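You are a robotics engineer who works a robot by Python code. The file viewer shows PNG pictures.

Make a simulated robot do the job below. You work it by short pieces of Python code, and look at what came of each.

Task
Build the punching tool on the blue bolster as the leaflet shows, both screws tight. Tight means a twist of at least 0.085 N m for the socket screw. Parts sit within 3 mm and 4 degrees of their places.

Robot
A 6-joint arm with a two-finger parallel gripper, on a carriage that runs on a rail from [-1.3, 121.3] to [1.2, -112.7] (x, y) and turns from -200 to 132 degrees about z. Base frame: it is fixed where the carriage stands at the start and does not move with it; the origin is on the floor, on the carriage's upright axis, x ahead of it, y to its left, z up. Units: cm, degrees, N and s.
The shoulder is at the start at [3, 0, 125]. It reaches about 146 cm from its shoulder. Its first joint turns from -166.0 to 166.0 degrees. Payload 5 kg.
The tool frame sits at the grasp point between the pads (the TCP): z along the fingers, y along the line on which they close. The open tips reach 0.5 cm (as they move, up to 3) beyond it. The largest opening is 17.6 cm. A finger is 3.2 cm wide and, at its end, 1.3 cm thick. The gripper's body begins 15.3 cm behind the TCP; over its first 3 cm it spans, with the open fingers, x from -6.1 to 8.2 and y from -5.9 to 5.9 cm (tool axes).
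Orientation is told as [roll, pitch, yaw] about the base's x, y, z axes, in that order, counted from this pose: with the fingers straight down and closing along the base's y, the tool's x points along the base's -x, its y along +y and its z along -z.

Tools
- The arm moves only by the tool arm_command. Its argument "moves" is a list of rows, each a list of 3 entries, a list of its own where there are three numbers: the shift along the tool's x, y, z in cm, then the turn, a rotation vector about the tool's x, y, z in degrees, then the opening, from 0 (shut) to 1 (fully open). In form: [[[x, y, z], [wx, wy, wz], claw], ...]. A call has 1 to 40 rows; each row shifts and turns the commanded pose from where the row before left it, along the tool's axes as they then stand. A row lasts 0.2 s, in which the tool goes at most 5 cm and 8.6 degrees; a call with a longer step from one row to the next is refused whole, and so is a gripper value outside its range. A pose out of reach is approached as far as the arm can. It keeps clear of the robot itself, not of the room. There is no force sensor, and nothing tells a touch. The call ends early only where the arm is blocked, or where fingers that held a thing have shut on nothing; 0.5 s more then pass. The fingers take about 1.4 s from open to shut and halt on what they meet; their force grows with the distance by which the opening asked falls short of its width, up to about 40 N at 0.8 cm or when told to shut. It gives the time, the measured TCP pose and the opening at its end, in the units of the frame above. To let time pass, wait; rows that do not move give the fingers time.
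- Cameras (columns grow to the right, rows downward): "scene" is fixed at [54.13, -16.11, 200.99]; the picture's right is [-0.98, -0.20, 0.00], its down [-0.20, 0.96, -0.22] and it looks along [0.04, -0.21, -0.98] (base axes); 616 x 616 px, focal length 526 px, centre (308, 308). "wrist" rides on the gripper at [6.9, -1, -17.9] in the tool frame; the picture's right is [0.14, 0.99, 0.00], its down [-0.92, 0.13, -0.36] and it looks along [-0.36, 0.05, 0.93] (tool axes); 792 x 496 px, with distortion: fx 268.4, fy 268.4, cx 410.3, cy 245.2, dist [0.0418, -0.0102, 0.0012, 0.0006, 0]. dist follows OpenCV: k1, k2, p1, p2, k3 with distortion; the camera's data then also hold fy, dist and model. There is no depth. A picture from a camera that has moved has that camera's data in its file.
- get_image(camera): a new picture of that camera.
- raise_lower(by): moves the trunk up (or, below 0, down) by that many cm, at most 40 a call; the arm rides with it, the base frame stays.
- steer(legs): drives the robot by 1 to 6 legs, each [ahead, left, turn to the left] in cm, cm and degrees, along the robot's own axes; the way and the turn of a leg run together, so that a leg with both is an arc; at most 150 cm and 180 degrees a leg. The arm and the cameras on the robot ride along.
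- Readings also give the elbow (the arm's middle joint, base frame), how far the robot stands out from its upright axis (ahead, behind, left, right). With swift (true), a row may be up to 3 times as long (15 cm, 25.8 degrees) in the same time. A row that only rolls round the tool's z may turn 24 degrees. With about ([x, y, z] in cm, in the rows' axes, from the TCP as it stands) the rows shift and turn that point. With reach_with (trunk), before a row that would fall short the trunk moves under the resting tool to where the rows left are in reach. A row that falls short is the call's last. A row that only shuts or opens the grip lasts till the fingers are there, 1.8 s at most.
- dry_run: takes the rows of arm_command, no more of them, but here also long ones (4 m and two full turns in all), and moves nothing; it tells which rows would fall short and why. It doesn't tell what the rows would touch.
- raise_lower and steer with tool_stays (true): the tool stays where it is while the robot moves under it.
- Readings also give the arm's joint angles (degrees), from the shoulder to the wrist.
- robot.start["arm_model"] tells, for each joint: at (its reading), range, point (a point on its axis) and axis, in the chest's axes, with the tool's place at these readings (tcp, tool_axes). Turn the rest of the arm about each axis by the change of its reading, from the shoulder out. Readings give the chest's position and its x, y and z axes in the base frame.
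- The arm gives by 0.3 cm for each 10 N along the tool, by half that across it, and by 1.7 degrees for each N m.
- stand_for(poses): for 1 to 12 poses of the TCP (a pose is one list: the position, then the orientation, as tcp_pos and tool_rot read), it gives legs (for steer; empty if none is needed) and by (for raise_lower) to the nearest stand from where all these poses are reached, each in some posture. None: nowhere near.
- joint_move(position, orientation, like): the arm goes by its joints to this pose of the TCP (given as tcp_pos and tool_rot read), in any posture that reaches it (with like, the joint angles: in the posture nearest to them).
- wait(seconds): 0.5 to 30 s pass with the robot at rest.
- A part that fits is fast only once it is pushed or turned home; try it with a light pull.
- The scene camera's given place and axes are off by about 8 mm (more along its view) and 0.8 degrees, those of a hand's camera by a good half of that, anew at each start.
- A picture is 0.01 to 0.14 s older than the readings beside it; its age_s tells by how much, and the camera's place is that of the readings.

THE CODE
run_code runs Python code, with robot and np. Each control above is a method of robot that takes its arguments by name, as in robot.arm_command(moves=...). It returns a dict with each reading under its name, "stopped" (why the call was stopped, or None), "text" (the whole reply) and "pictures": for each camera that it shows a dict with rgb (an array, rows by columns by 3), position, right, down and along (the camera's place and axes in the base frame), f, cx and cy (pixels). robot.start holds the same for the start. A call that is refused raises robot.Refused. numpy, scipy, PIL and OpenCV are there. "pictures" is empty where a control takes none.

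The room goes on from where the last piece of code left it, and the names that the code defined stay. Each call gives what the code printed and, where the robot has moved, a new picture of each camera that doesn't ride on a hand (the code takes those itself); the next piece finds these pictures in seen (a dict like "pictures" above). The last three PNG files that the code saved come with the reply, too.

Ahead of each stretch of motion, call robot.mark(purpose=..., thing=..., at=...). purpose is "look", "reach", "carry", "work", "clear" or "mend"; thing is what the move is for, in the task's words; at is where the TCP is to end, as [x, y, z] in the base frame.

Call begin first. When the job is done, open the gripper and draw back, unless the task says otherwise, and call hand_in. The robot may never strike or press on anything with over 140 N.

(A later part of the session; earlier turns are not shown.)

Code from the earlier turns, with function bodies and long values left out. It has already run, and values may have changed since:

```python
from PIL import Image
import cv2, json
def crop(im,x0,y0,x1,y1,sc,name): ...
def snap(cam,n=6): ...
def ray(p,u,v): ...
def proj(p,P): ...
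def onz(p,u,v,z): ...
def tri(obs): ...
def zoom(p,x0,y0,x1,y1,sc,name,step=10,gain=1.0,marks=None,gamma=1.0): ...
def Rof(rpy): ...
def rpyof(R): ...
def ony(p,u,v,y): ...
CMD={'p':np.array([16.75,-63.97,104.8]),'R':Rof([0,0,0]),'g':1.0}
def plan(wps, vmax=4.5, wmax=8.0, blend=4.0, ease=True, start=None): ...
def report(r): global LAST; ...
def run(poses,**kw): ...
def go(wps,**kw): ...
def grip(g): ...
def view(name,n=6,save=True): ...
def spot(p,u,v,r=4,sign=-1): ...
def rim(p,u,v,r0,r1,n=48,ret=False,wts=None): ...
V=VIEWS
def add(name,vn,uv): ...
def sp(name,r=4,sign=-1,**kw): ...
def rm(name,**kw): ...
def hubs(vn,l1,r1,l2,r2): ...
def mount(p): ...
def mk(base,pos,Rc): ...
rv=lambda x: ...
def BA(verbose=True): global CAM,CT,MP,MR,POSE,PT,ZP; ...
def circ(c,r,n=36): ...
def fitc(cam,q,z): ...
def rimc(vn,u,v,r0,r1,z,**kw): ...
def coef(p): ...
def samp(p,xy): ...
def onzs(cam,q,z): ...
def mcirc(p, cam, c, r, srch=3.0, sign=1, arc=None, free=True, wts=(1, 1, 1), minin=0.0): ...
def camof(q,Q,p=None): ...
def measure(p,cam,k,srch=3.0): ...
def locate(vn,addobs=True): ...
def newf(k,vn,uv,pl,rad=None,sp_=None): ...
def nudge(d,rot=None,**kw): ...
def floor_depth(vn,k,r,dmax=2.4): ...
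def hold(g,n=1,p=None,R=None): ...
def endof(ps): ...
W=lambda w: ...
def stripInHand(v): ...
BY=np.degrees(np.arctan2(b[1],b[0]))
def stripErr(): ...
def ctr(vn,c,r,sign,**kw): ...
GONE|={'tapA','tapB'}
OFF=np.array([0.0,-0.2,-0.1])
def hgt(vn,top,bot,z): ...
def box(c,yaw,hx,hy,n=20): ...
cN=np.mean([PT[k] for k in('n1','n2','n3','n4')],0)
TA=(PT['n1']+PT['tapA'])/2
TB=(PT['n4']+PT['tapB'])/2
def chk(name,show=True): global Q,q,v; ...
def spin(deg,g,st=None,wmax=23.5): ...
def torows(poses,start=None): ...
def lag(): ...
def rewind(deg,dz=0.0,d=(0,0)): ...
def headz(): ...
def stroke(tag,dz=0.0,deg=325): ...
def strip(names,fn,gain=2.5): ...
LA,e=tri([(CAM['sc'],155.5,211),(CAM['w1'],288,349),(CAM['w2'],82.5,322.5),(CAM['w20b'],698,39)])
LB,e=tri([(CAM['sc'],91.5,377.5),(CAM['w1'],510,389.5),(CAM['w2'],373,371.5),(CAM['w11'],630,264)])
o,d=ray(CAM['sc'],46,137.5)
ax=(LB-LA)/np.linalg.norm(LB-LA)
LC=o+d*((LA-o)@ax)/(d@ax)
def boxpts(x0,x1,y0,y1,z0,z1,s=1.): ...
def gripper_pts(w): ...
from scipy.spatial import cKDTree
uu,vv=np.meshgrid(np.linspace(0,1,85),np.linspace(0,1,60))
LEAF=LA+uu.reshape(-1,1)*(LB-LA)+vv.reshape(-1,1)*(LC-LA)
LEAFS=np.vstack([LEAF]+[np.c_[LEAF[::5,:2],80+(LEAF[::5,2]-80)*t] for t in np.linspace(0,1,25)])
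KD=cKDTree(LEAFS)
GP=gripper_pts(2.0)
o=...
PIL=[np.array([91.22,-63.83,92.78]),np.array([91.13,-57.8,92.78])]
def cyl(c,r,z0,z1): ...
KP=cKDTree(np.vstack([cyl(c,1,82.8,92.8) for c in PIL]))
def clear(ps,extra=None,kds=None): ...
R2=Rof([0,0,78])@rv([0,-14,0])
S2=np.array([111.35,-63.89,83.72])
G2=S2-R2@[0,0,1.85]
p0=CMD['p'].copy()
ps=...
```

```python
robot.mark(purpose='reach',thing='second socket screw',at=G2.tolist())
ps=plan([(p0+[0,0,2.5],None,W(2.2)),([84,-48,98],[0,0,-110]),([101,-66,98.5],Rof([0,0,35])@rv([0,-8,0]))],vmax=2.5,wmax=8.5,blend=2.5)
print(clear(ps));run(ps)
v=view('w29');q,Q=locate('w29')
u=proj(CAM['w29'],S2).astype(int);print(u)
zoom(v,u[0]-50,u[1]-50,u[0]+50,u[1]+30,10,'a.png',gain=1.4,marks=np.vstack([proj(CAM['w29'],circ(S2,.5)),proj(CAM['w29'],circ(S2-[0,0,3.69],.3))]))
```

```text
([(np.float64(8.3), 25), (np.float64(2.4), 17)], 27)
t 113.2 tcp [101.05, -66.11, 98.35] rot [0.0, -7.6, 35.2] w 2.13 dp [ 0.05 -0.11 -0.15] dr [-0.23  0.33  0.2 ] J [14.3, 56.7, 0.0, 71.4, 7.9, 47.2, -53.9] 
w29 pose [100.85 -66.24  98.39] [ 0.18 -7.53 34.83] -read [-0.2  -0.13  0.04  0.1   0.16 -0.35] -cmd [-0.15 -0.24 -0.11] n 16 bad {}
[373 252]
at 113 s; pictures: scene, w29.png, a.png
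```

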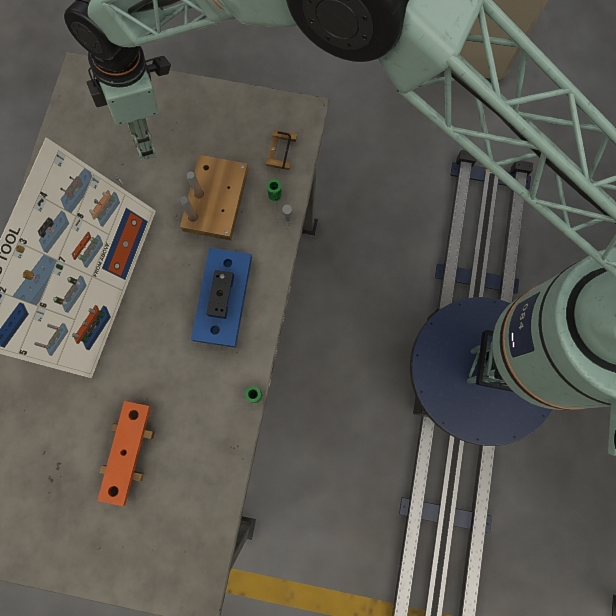

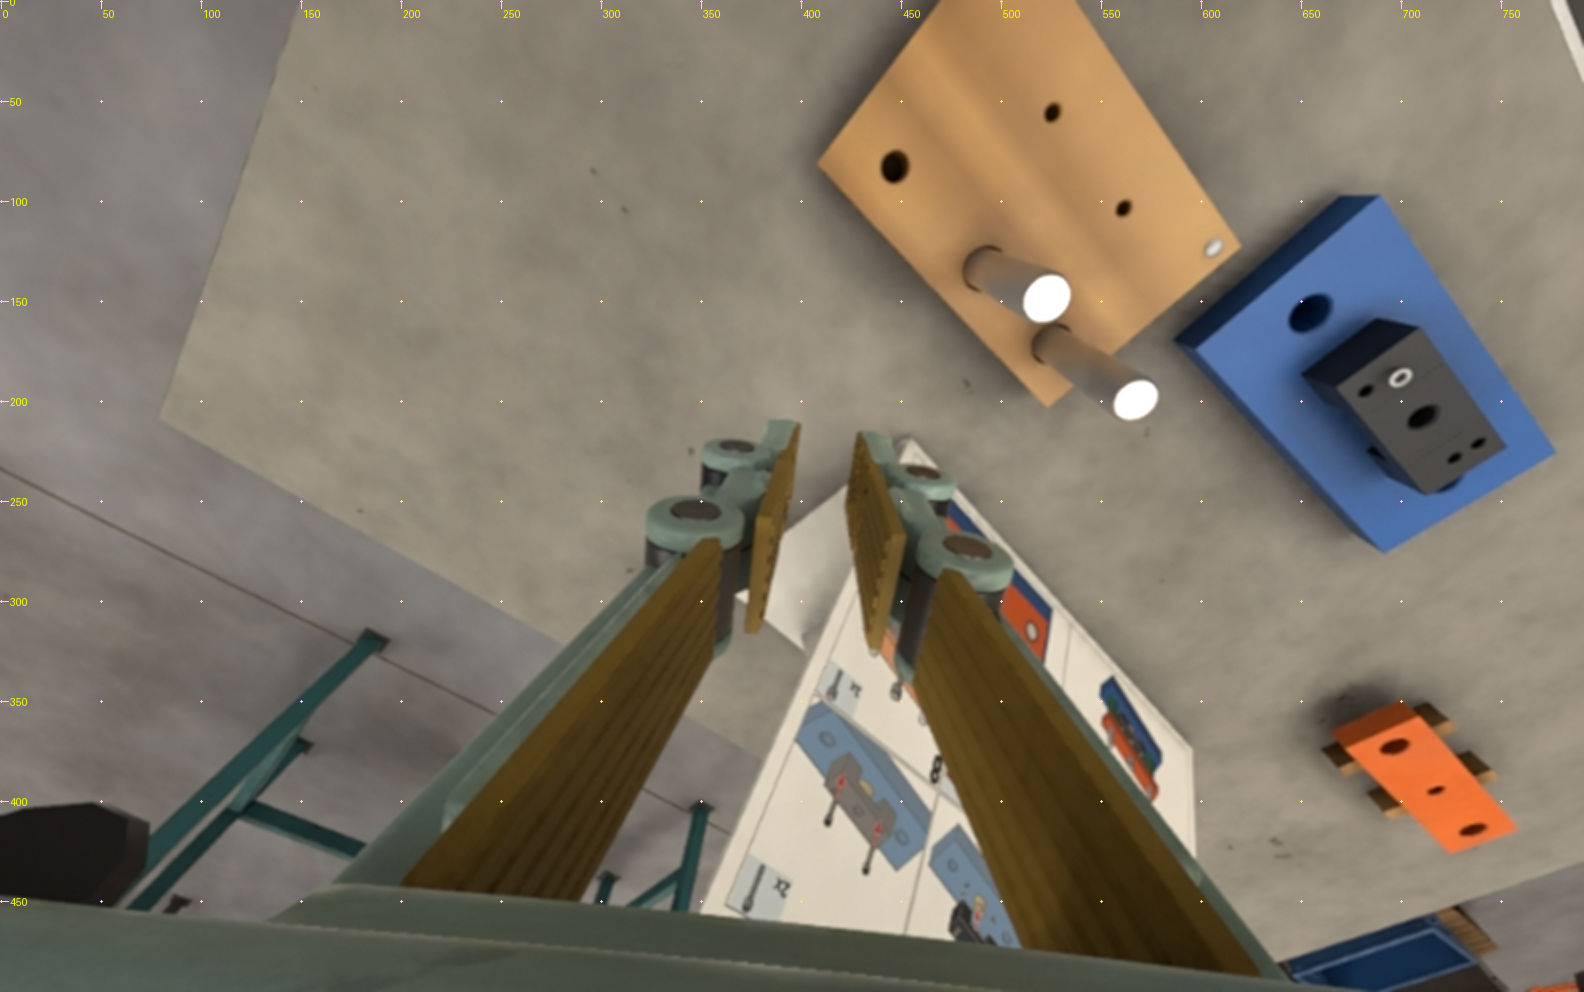

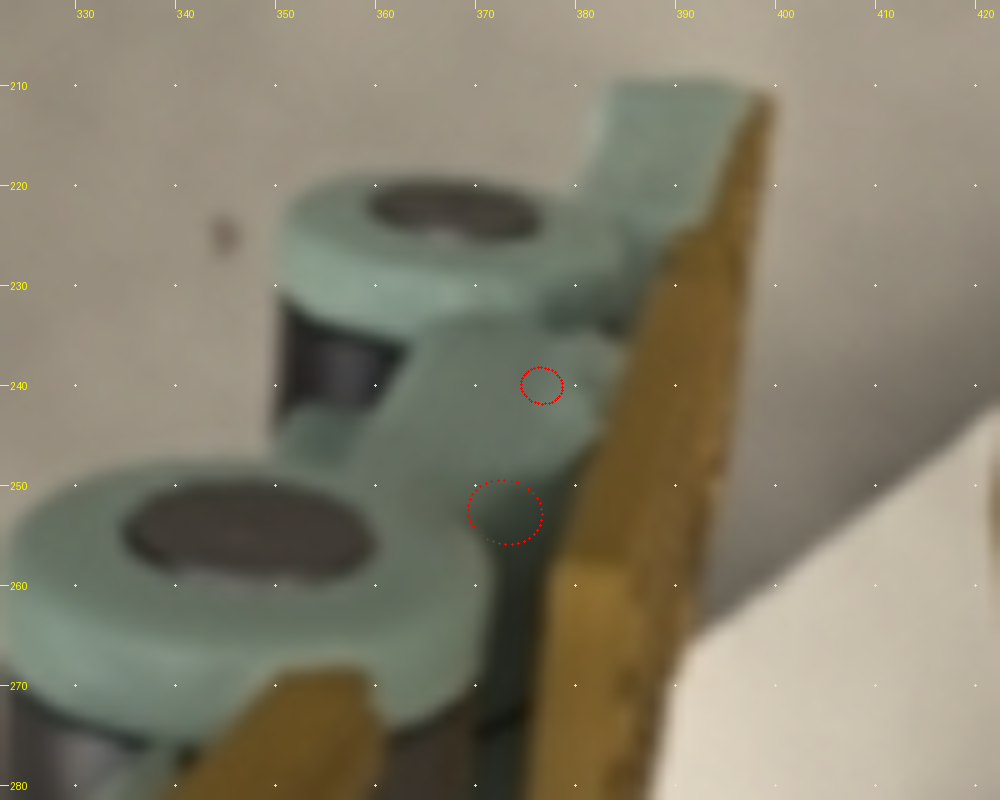

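```python
def intool(cam,pose):
    q,Q=pose;return mk(cam,Q.T@(cam['position']-q),Q.T@np.stack([cam['right'],cam['down'],cam['along']],1))
print(tri([(intool(CAM['sc'],POSE['w28']),193,252),(intool(CAM['sc'],POSE['w29']),97,92)]))
print(tri([(intool(CAM['sc'],POSE['w28']),232,243),(intool(CAM['sc'],POSE['w29']),97,92)]))
print(tri([(intool(CAM['sc'],POSE['w28']),193,252),(intool(CAM['sc'],POSE['w29']),161,66)]))
sc2=snap('scene');
zoom(sc2,50,0,200,190,6,'a.png',gain=1.5,marks=proj(CAM['sc'],np.vstack([boxpts(-6.1,8.2,-5.9,5.9,-15.3,-18.3,20),boxpts(0,0,0,0,3,-33,3)])@Q.T+q))
c=cv2.resize(V['w29']['rgb'][320:480,345:520],None,fx=6,fy=6,interpolation=cv2.INTER_CUBIC)[::-1,::-1];Image.fromarray(c).save('b.png')
zoom(v,640,135,765,255,8,'c.png',gain=1.8,marks=np.vstack([proj(CAM['w29'],circ([*TA[:2],z],.5)) for z in (85.13,85.73)]+[proj(CAM['w29'],box([*cN[:2],z],BY,5.05,2.1)) for z in(82.53,85.13)]))
```

```text
(array([ -1.511,  -0.709, -18.707]), [3.52, 3.52])
(array([ -5.084,   0.211, -18.548]), [0.15, 0.15])
(array([  4.691,  -1.104, -18.606]), [2.61, 2.61])
at 113 s; pictures: a.png, b.png, c.png
```

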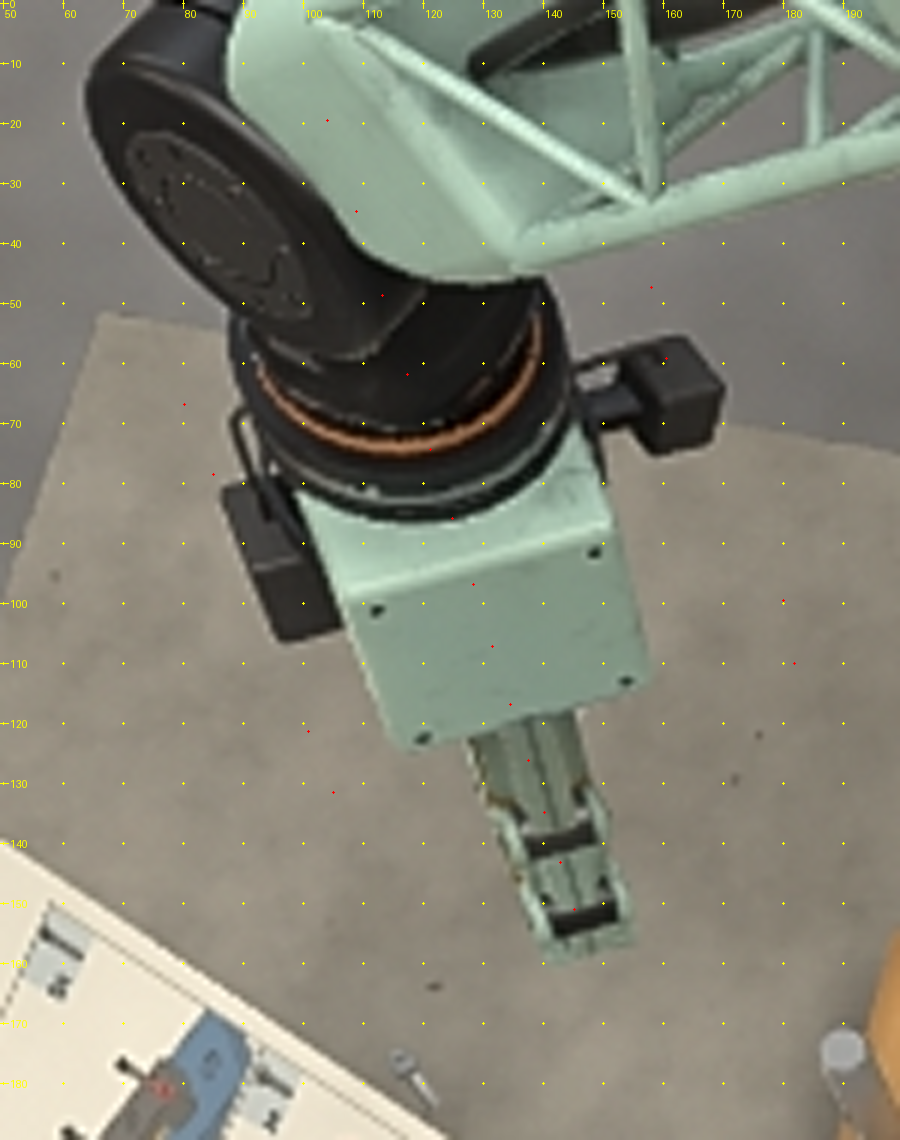

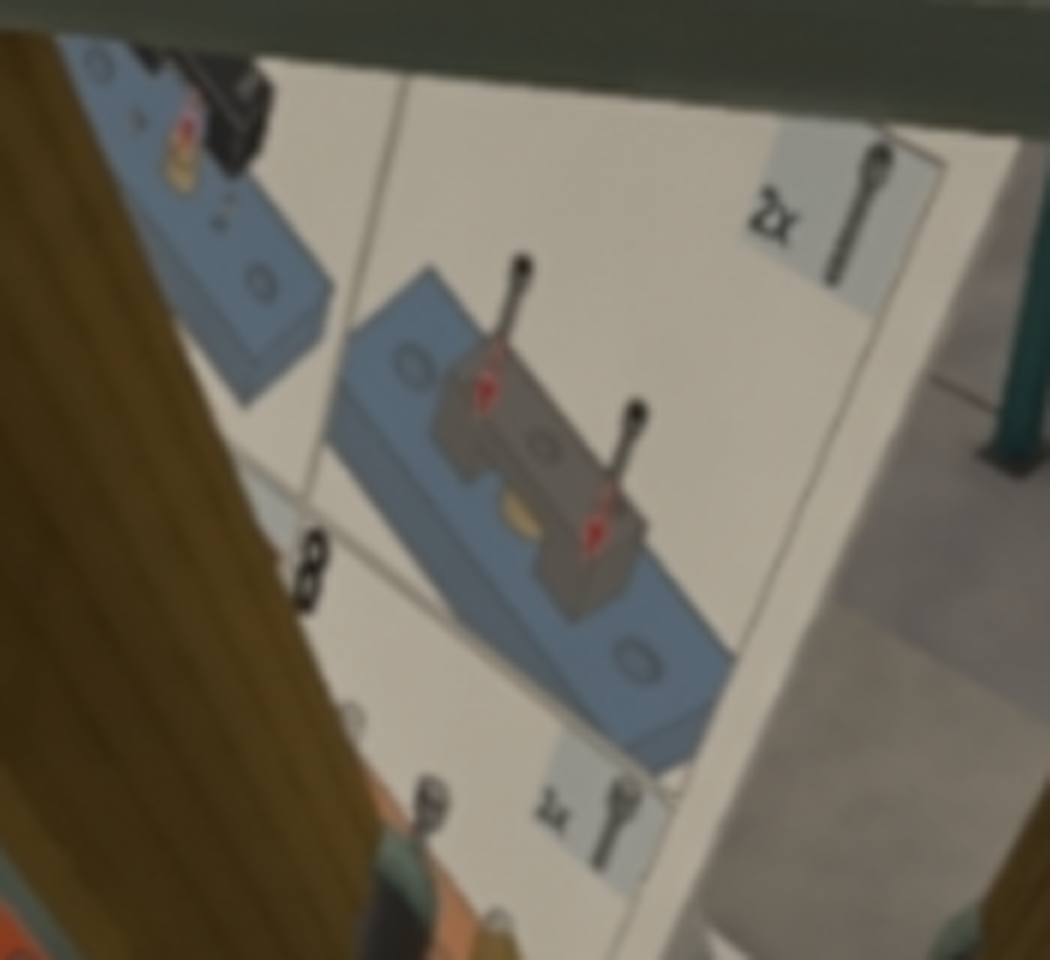

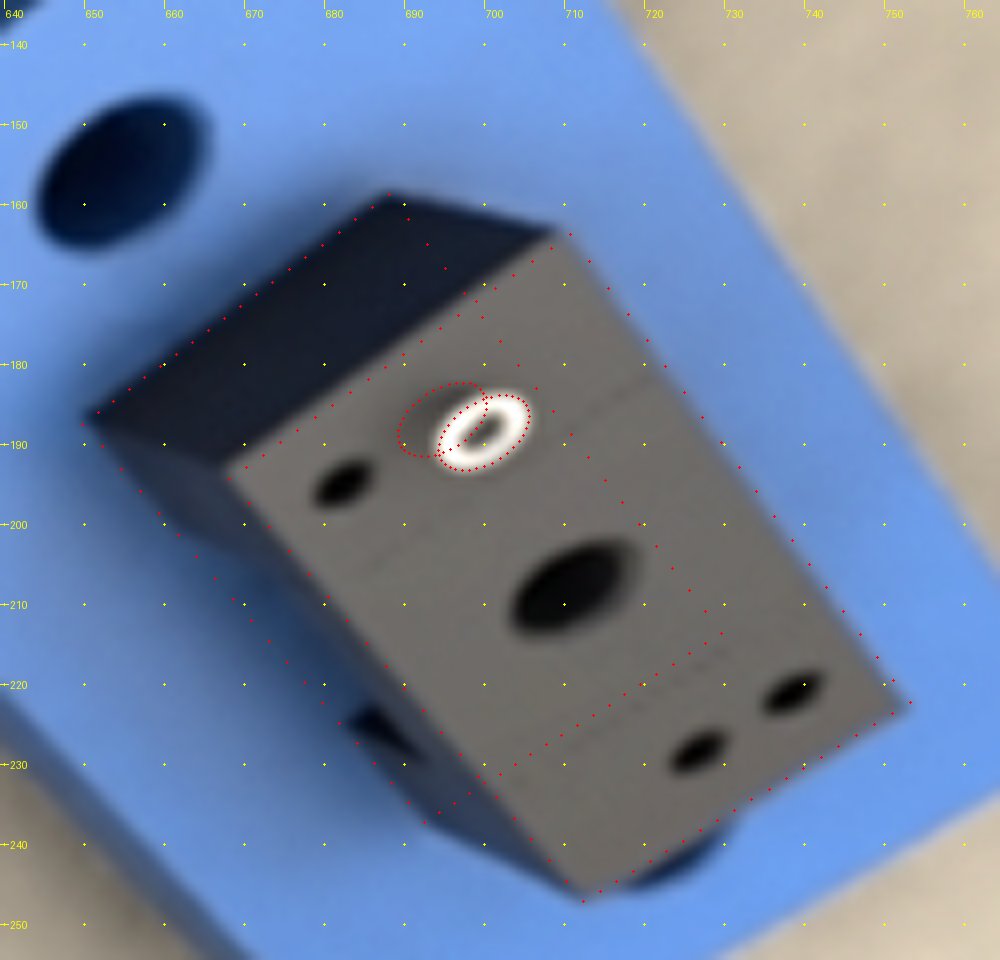

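```python
newf('b7','w29',(297,85.5),'T',sp_=(.5,-1));newf('b8','w29',(483,191.5),'T',sp_=(.6,-1));newf('b9','w29',(180,255.5),'T',sp_=(.5,-1))
OFF=np.array([-0.08,-0.24,-0.11])
ps=plan([(G2-R2[:,2]*7-OFF+[-1,0,0],R2),(G2+[0,0,2.2]-OFF,R2)],vmax=2,wmax=8,blend=2.5)
print(clear(ps));run(ps)
v=view('w30');q,Q=locate('w30')
u=proj(CAM['w30'],S2).astype(int);print(u)
zoom(v,u[0]-50,u[1]-50,u[0]+50,u[1]+30,10,'a.png',gain=1.4,marks=np.vstack([proj(CAM['w30'],circ(S2,.5)),proj(CAM['w30'],circ(S2-[0,0,3.69],.3))]))
```

```text
([(np.float64(2.5), 9), (np.float64(7.3), 0)], 10)
t 115.6 tcp [111.28, -64.39, 87.56] rot [0.1, -13.9, 77.9] w 2.13 dp [-0.06 -0.3  -0.27] dr [-0.08  0.12 -0.08] J [14.6, 77.4, 0.0, 36.4, 15.1, 67.4, -97.7] 
w30 pose [111.2  -64.44  87.57] [  0.16 -13.91  77.95] -read [-0.08 -0.05  0.01  0.02  0.05  0.07] -cmd [-0.14 -0.35 -0.25] n 7 bad {}
[411 223]
at 116 s; pictures: scene, w30.png, a.png
```

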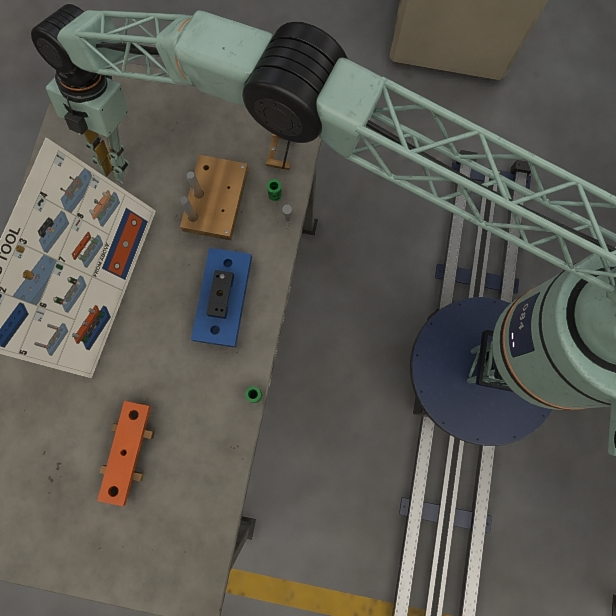

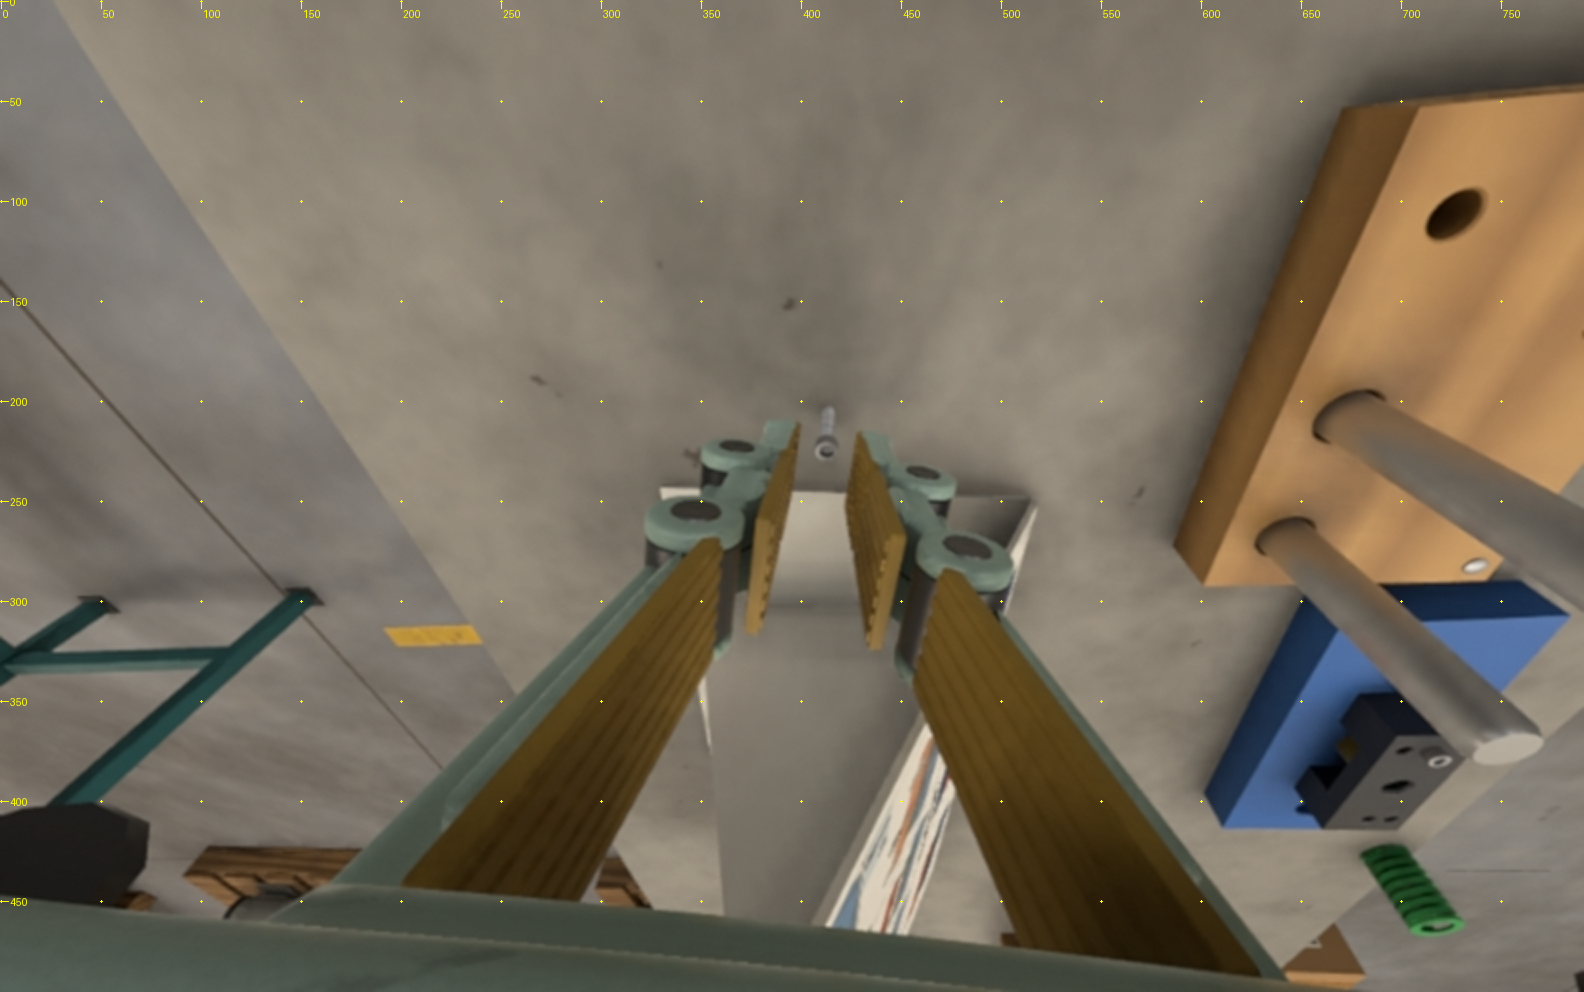

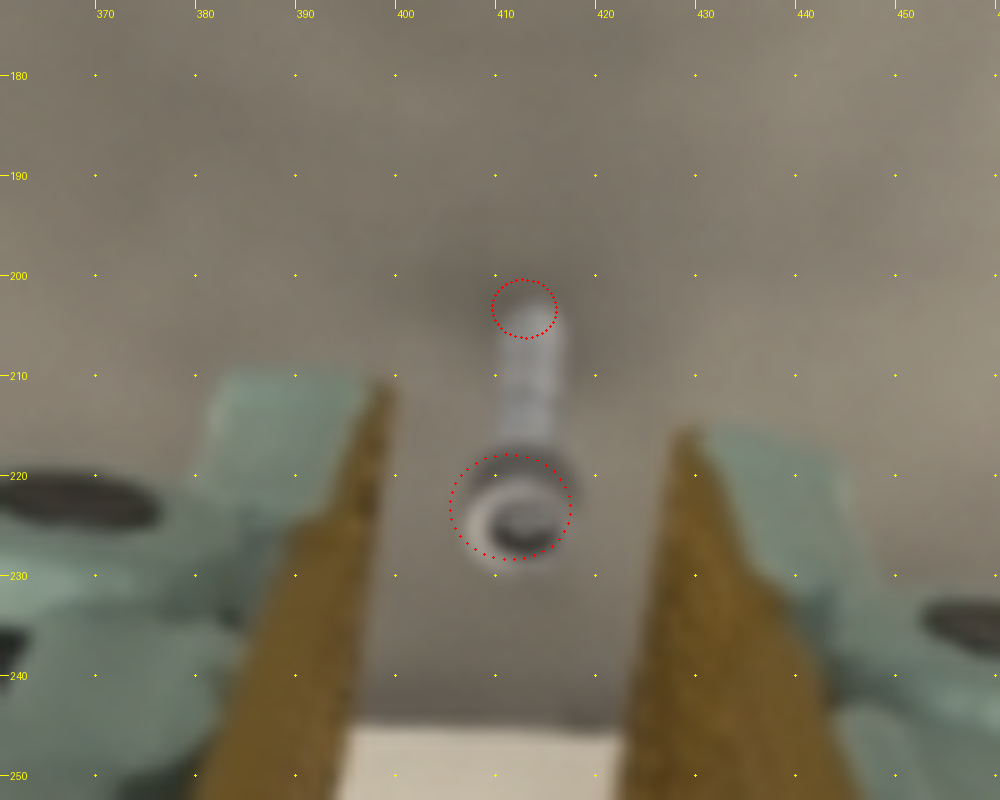

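```python
m=mcirc(v,CAM['w30'],onz(CAM['w30'],412.4,224.9,83.72),.29,srch=1.5);print(m,onz(CAM['w30'],412.4,224.9,83.72))
S2=onz(CAM['w30'],412.4,224.9,83.72)
H2=np.array([0.7,0,1.93]);G2=S2-R2@H2;d=G2-q;print(d)
p0=CMD['p'].copy()
ps=plan([(p0+d*[1,1,.4],),(p0+d,)],vmax=1.0,blend=.6);print(clear(ps));run(ps)
chk('w31',False);c=Q.T@(S2-q);print(c)
zoom(v,375,185,450,265,12,'a.png',gain=1.7,marks=np.vstack([proj(CAM['w31'],circ(S2,.5)),proj(CAM['w31'],circ(S2-[0,0,3.69],.3))]),step=5)
```

```text
(array([111.253, -63.69 ,  83.72 ]), np.float64(0.27917027718569487), np.float64(0.95)) [111.289 -63.733  83.72 ]
[ 0.137  0.912 -1.809]
([(np.float64(1.6), 2), (np.float64(inf), 0)], 4)
t 116.7 tcp [111.52, -63.44, 85.91] rot [0.0, -13.9, 77.9] w 2.13 dp [ 0.05 -0.26 -0.11] dr [-0.1   0.02 -0.1 ] J [14.1, 78.3, 0.0, 36.4, 15.3, 66.4, -97.5] 
w31 pose [111.36 -63.55  85.87] [  0.02 -13.91  77.92] -read [-0.16 -0.11 -0.04  0.02  0.02  0.03] -cmd [-0.11 -0.37 -0.14] n 7 bad {}
[0.708 0.031 2.044]
at 117 s; pictures: scene, a.png
```

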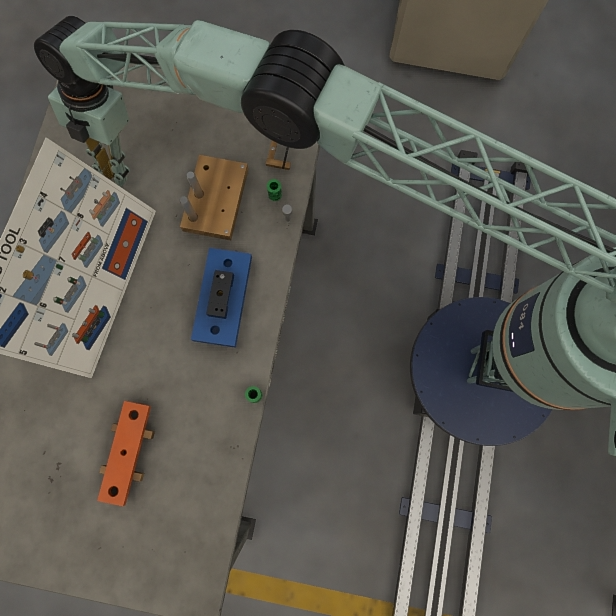

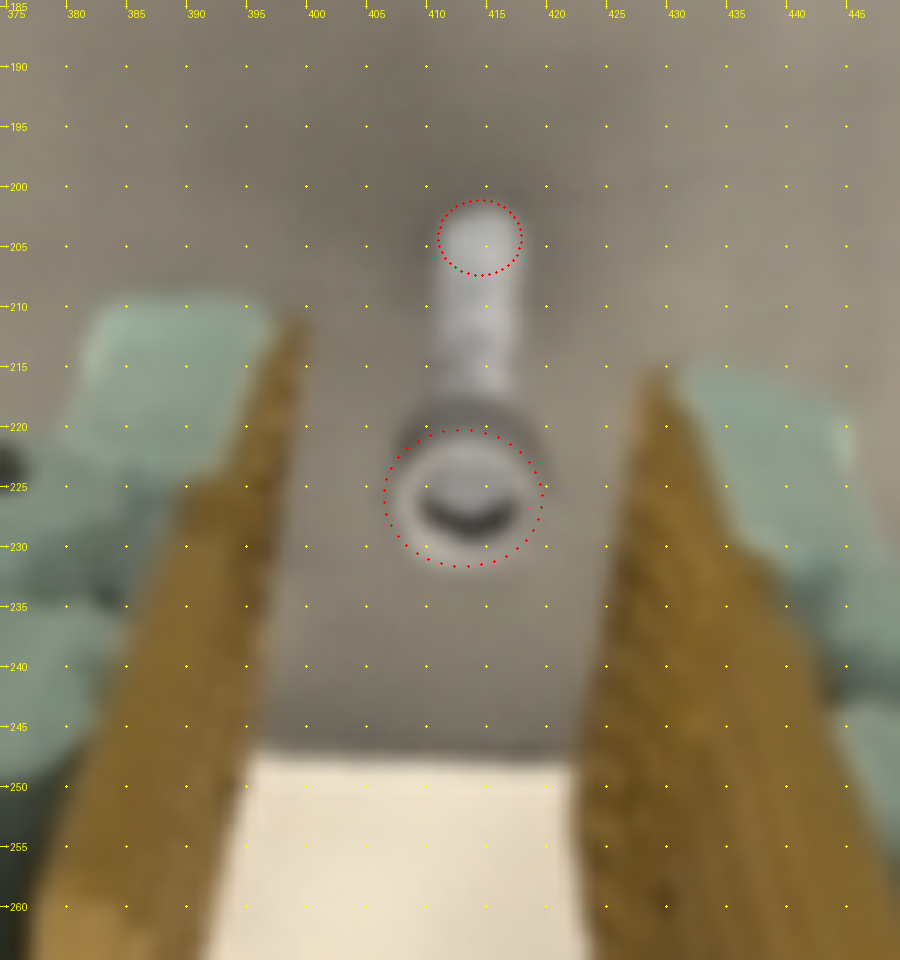

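```python
pp=CMD['p']+[-0.02,0,-0.12]
run(hold(W(1.6),1,pp)+hold(W(1.25),1,pp)+hold(W(0.85),1,pp)+hold(0,1,pp))
chk('w32',False);H2=Q.T@(S2-q);AX2=Q.T@[0,0,-1];print(H2,AX2)
zoom(v,375,185,450,265,12,'a.png',gain=1.7,marks=np.vstack([proj(CAM['w32'],circ(S2,.5)),proj(CAM['w32'],circ(S2-[0,0,3.69],.3))]),step=5)
```

```text
t 118.0 tcp [111.5, -63.41, 85.66] rot [0.0, -14.0, 77.9] w 0.96 dp [ 0.05 -0.23 -0.24] dr [-0.   0.  -0.1] J [14.1, 78.4, 0.0, 36.4, 15.3, 66.3, -97.6] 
w32 pose [111.36 -63.56  85.67] [ -0.   -13.96  77.91] -read [-0.14 -0.15  0.01 -0.04  0.01  0.01] -cmd [-0.09 -0.39 -0.22] n 7 bad {}
[0.648 0.034 1.851] [0.241 0.    0.97 ]
at 118 s; pictures: scene, a.png
```

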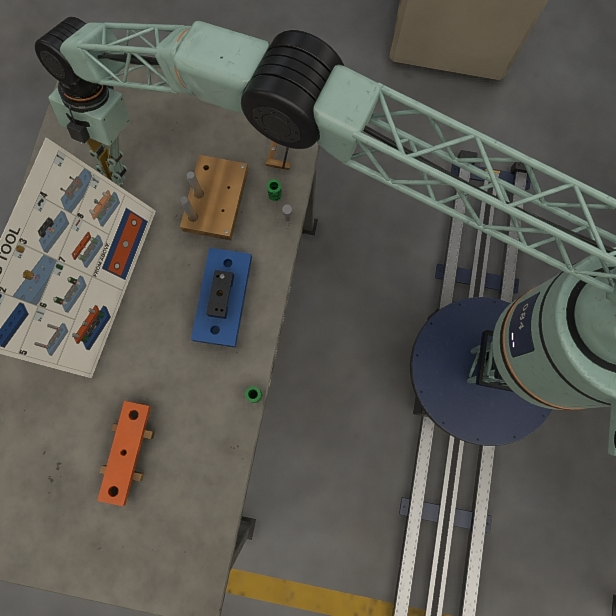

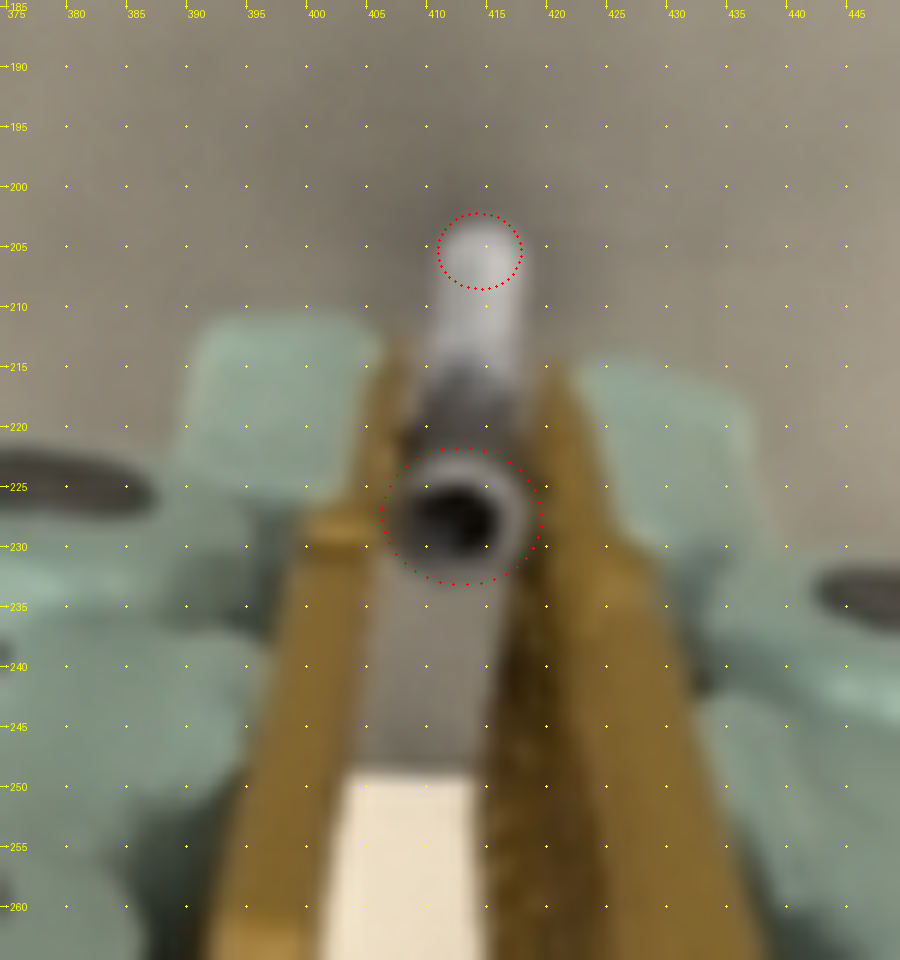

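```python
H2=np.array([0.62,0.0,1.85]);TIP2=H2+3.69*AX2+[0,0.03,0]
R3=Rof([0,0,160])@rv([0,-14,0]);tg=np.r_[TB[:2],85.6]-R3@TIP2
OFF=np.array([0.0,-0.27,-0.12]);p0=CMD['p'].copy()
ps=plan([(p0+[-0.2,-0.8,3],),([104,-67,95],),([97.5,-56,99.5],Rof([0,0,105])@rv([0,-14,0])),([84,-40,95.5],Rof([0,0,152])@rv([0,-14,0])),(tg-OFF+[0,0,2],R3),(tg-OFF,)],vmax=2.8,wmax=8.5,blend=3)
ex=np.array([H2+t*AX2 for t in np.arange(0,4,.5)]);cl=clear(ps,ex);print(cl)
assert cl[0][0][0]>1.4 and cl[0][1][0]>2
robot.mark(purpose='carry',thing='second socket screw',at=(tg-[0,0,3]).tolist())
run(ps)
chk('w33',False);print('tip',q+Q@TIP2,'hole',TB,'axis',Q@AX2)
zoom(v,375,175,460,255,12,'a.png',gain=1.7,marks=np.vstack([proj(CAM['w33'],circ(q+Q@H2,.5)),proj(CAM['w33'],circ(q+Q@TIP2,.3))]),step=5)
```

```text
([(np.float64(2.0), 0), (np.float64(4.1), 11)], 22)
t 122.8 tcp [79.85, -36.84, 91.12] rot [0.2, -14.3, 159.6] w 0.96 dp [ 0.09 -0.33 -0.24] dr [-0.08  0.35 -0.35] J [-3.7, 53.3, 0.0, 93.3, 8.0, 46.8, -161.5] 
w33 pose [ 79.96 -36.84  91.12] [  0.18 -14.34 159.74] -read [ 0.11 -0.   -0.    0.03  0.03  0.13] -cmd [ 0.21 -0.34 -0.24] n 10 bad {}
tip [ 80.058 -36.927  85.482] hole [ 79.89  -36.856  83.737] axis [-0.007 -0.001 -1.   ]
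at 123 s; pictures: scene, a.png
```

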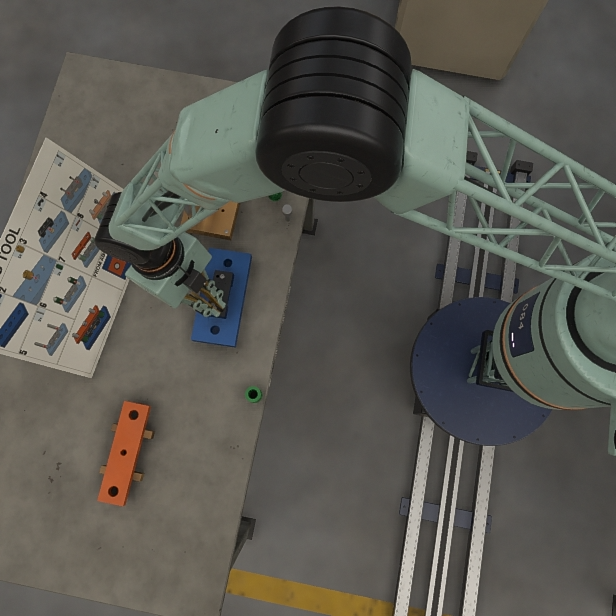

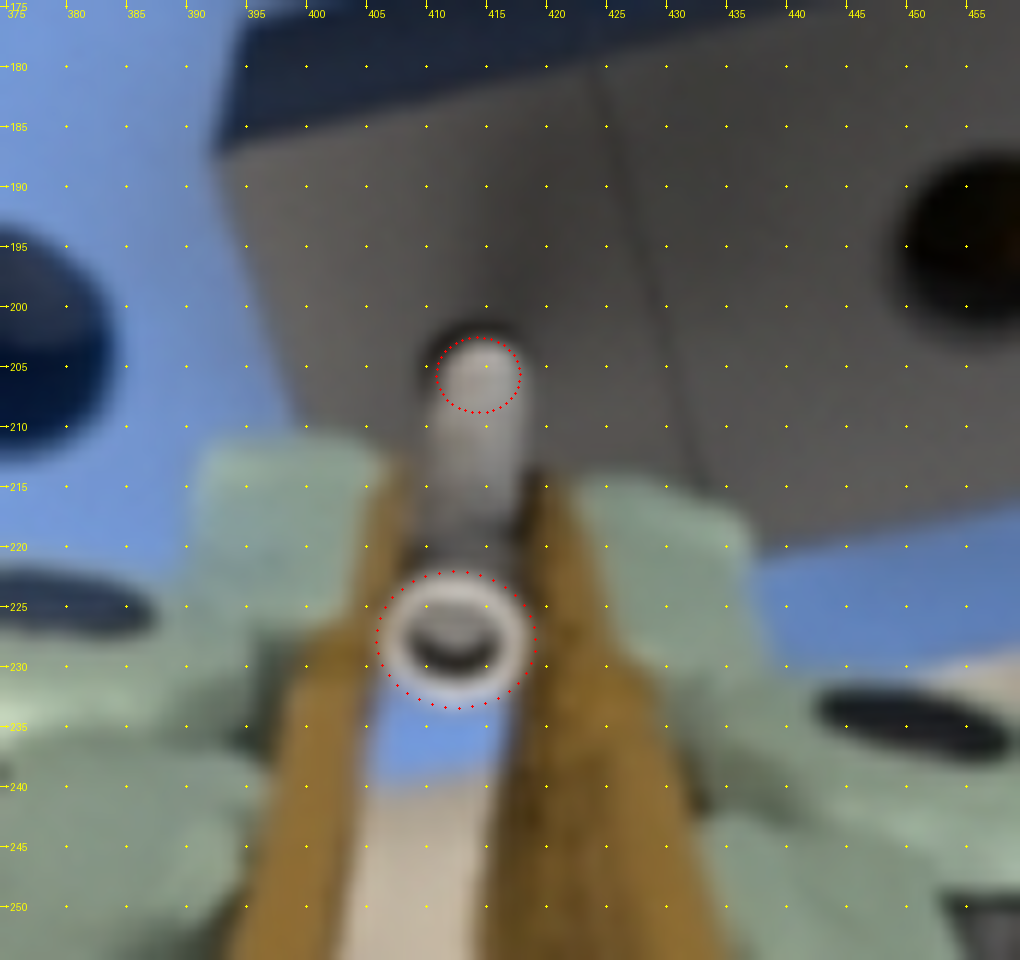

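```python
p0=CMD['p'].copy();d=np.array([-0.16,0.07,0]);GONE.add('n4');TX=TB
go([(p0+d+[0,0,-0.15],),(p0+d+[0,0,-0.3],)],vmax=0.3,blend=.1)
chk('w34',False);e=np.r_[TB[:2]-(q+Q@TIP2)[:2],0];print('err',e,(q+Q@TIP2)[2])
assert np.linalg.norm(e)<.15
p0=CMD['p'].copy();dz=88.15-q[2]
go([(p0+e+[0,0,-0.15],),(p0+e+[0,0,dz],)],vmax=0.5,blend=.1)
chk('w35',False);print('tip',q+Q@TIP2,'head',q+Q@H2)
zoom(v,375,175,460,255,12,'a.png',gain=1.7,marks=np.vstack([proj(CAM['w35'],circ(q+Q@H2,.5))]),step=5)
```

```text
t 123.9 tcp [79.61, -36.83, 90.7] rot [0.2, -14.2, 159.6] w 0.96 dp [ 0.01 -0.39 -0.36] dr [-0.11  0.25 -0.35] J [-3.8, 53.4, 0.0, 93.8, 8.1, 46.1, -161.5] 
w34 pose [ 79.67 -36.73  90.74] [  0.14 -14.18 159.75] -read [ 0.06  0.1   0.04  0.04 -0.04  0.14] -cmd [ 0.07 -0.3  -0.31] n 10 bad {}
err [ 0.108 -0.035  0.   ] 85.10618777509669
t 125.5 tcp [79.79, -36.68, 88.2] rot [0.1, -14.2, 159.6] w 0.96 dp [ 0.08 -0.21 -0.26] dr [-0.02  0.22 -0.38] J [-3.8, 55.1, 0.0, 93.6, 8.4, 44.5, -161.8] 
w35 pose [ 79.73 -36.73  88.26] [  0.17 -14.21 159.73] -read [-0.06 -0.05  0.06 -0.06  0.03  0.15] -cmd [ 0.02 -0.26 -0.2 ] n 8 bad {}
tip [ 79.834 -36.816  82.626] head [ 79.863 -36.784  86.316]
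at 125 s; pictures: scene, a.png
```

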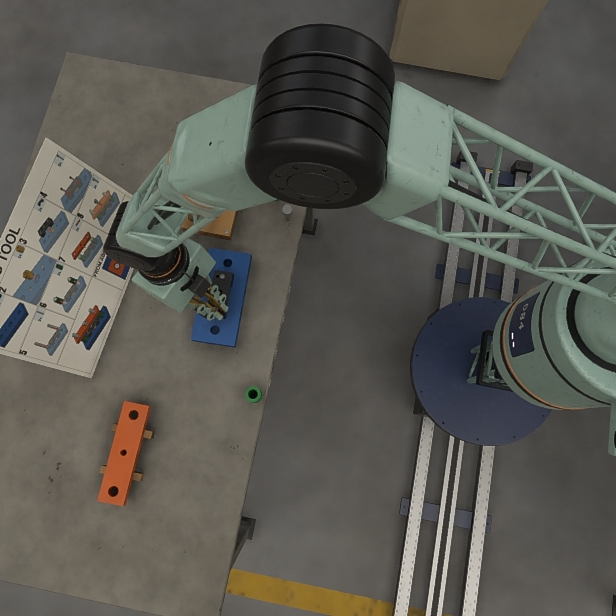

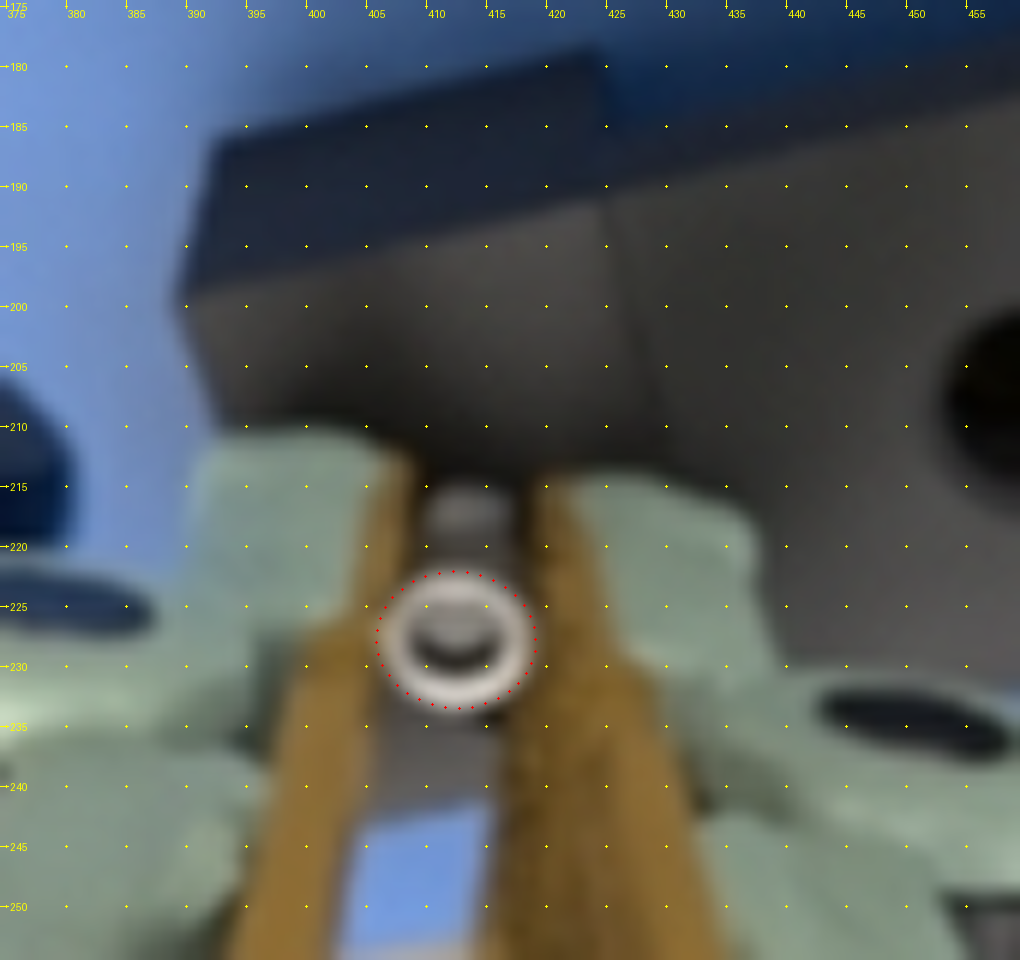

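```python
robot.mark(purpose='work',thing='second socket screw',at=[TB[0],TB[1],88.1])
OFF=np.array([0.02,-0.26,-0.15])
ps=hold(W(1.8));e=endof(ps)
ps+=plan([(np.r_[TB[:2],88.12]-OFF,[0,0,165])],start=e,wmax=6)
run(ps)
chk('w36');print(headz(),'lag',lag(),'head in tool',Q.T@(np.r_[TB[:2],86.15]-q))
```

```text
t 127.1 tcp [79.97, -36.75, 87.99] rot [0.1, 0.3, 165.0] w 1.83 dp [ 0.1  -0.15 -0.28] dr [-0.17 -0.26 -0.  ] J [-6.3, 51.0, 0.0, 104.6, -0.4, 24.1, -157.5] 
w36 pose [ 79.95 -36.81  88.02] [ -0.     0.33 164.95] -read [-0.02 -0.06  0.03  0.09 -0.06 -0.05] -cmd [ 0.08 -0.21 -0.25] n 11 bad {}
(array([ 79.89, -36.83,  86.19]), array([411.73, 236.55]), (np.float64(0.31529054176938), np.float64(1.0))) lag [0.004 0.332 0.047] head in tool [-0.06   0.065  1.87 ]
at 127 s; pictures: scene, a.png
```

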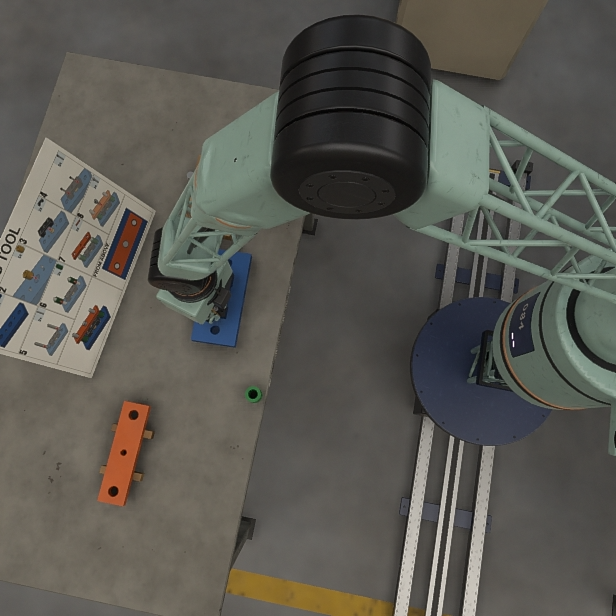

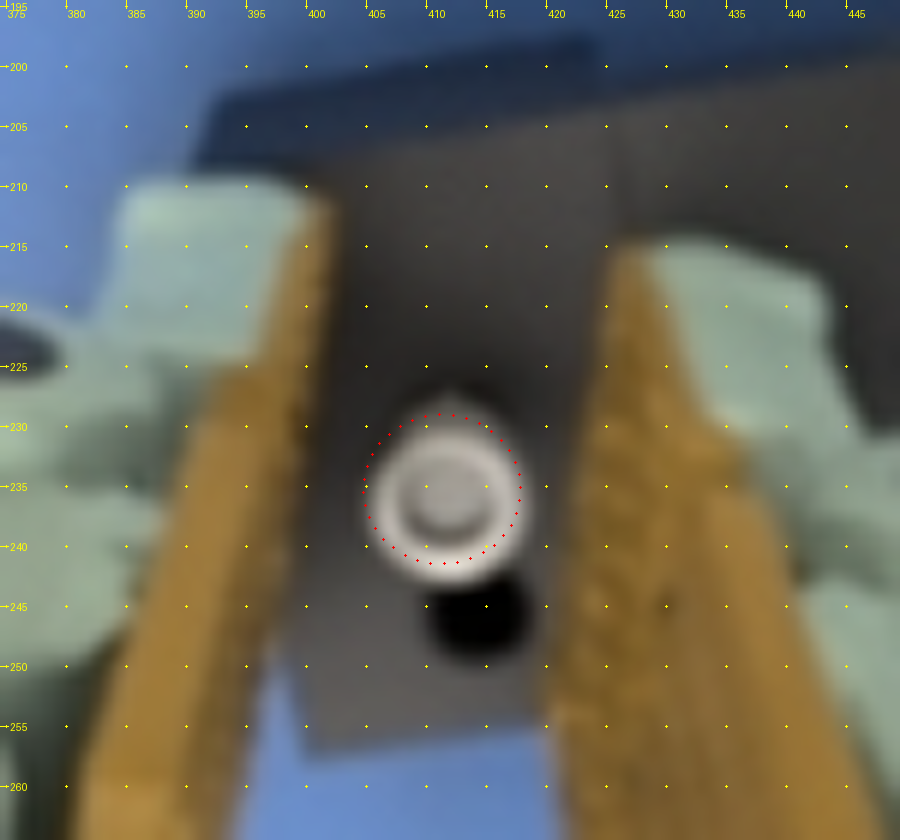

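```python
pp=CMD['p']+[-0.06,-0.04,0.15]
run(hold(W(1.8),1,pp)+hold(0,1,pp))
chk('w37',False);print(headz(),'lag',lag())
nudge([0,0,-0.8],vmax=0.35)
chk('w38');print(headz(),'lag',lag())
```

```text
t 128.0 tcp [79.96, -36.79, 88.11] rot [0.1, 0.2, 165.0] w 0.96 dp [ 0.15 -0.15 -0.31] dr [-0.15 -0.17 -0.  ] J [-6.3, 50.9, 0.0, 104.7, -0.4, 24.2, -157.6] 
w37 pose [ 79.9  -36.84  88.14] [  0.08   0.32 164.97] -read [-0.06 -0.05  0.03 -0.01 -0.12 -0.03] -cmd [ 0.09 -0.21 -0.28] n 10 bad {}
(array([ 79.89, -36.83,  86.18]), array([411.13, 235.42]), (np.float64(0.31988019447657223), np.float64(0.85))) lag [-0.078  0.32   0.03 ]
t 129.0 tcp [79.96, -36.79, 88.11] rot [0.1, 0.2, 165.0] w 0.96 dp [ 0.15 -0.15  0.49] dr [-0.15 -0.17 -0.  ] J [-6.3, 51.0, 0.0, 104.5, -0.3, 24.3, -157.6] 
w38 pose [ 79.91 -36.85  88.13] [  0.1    0.3  164.96] -read [-0.05 -0.06  0.02 -0.02 -0.1  -0.04] -cmd [ 0.1  -0.21  0.51] n 10 bad {}
(array([ 79.89, -36.84,  86.19]), array([411.23, 235.55]), (np.float64(0.3114060346654883), np.float64(0.65))) lag [-0.097  0.302  0.042]
at 129 s; pictures: scene, a.png
```

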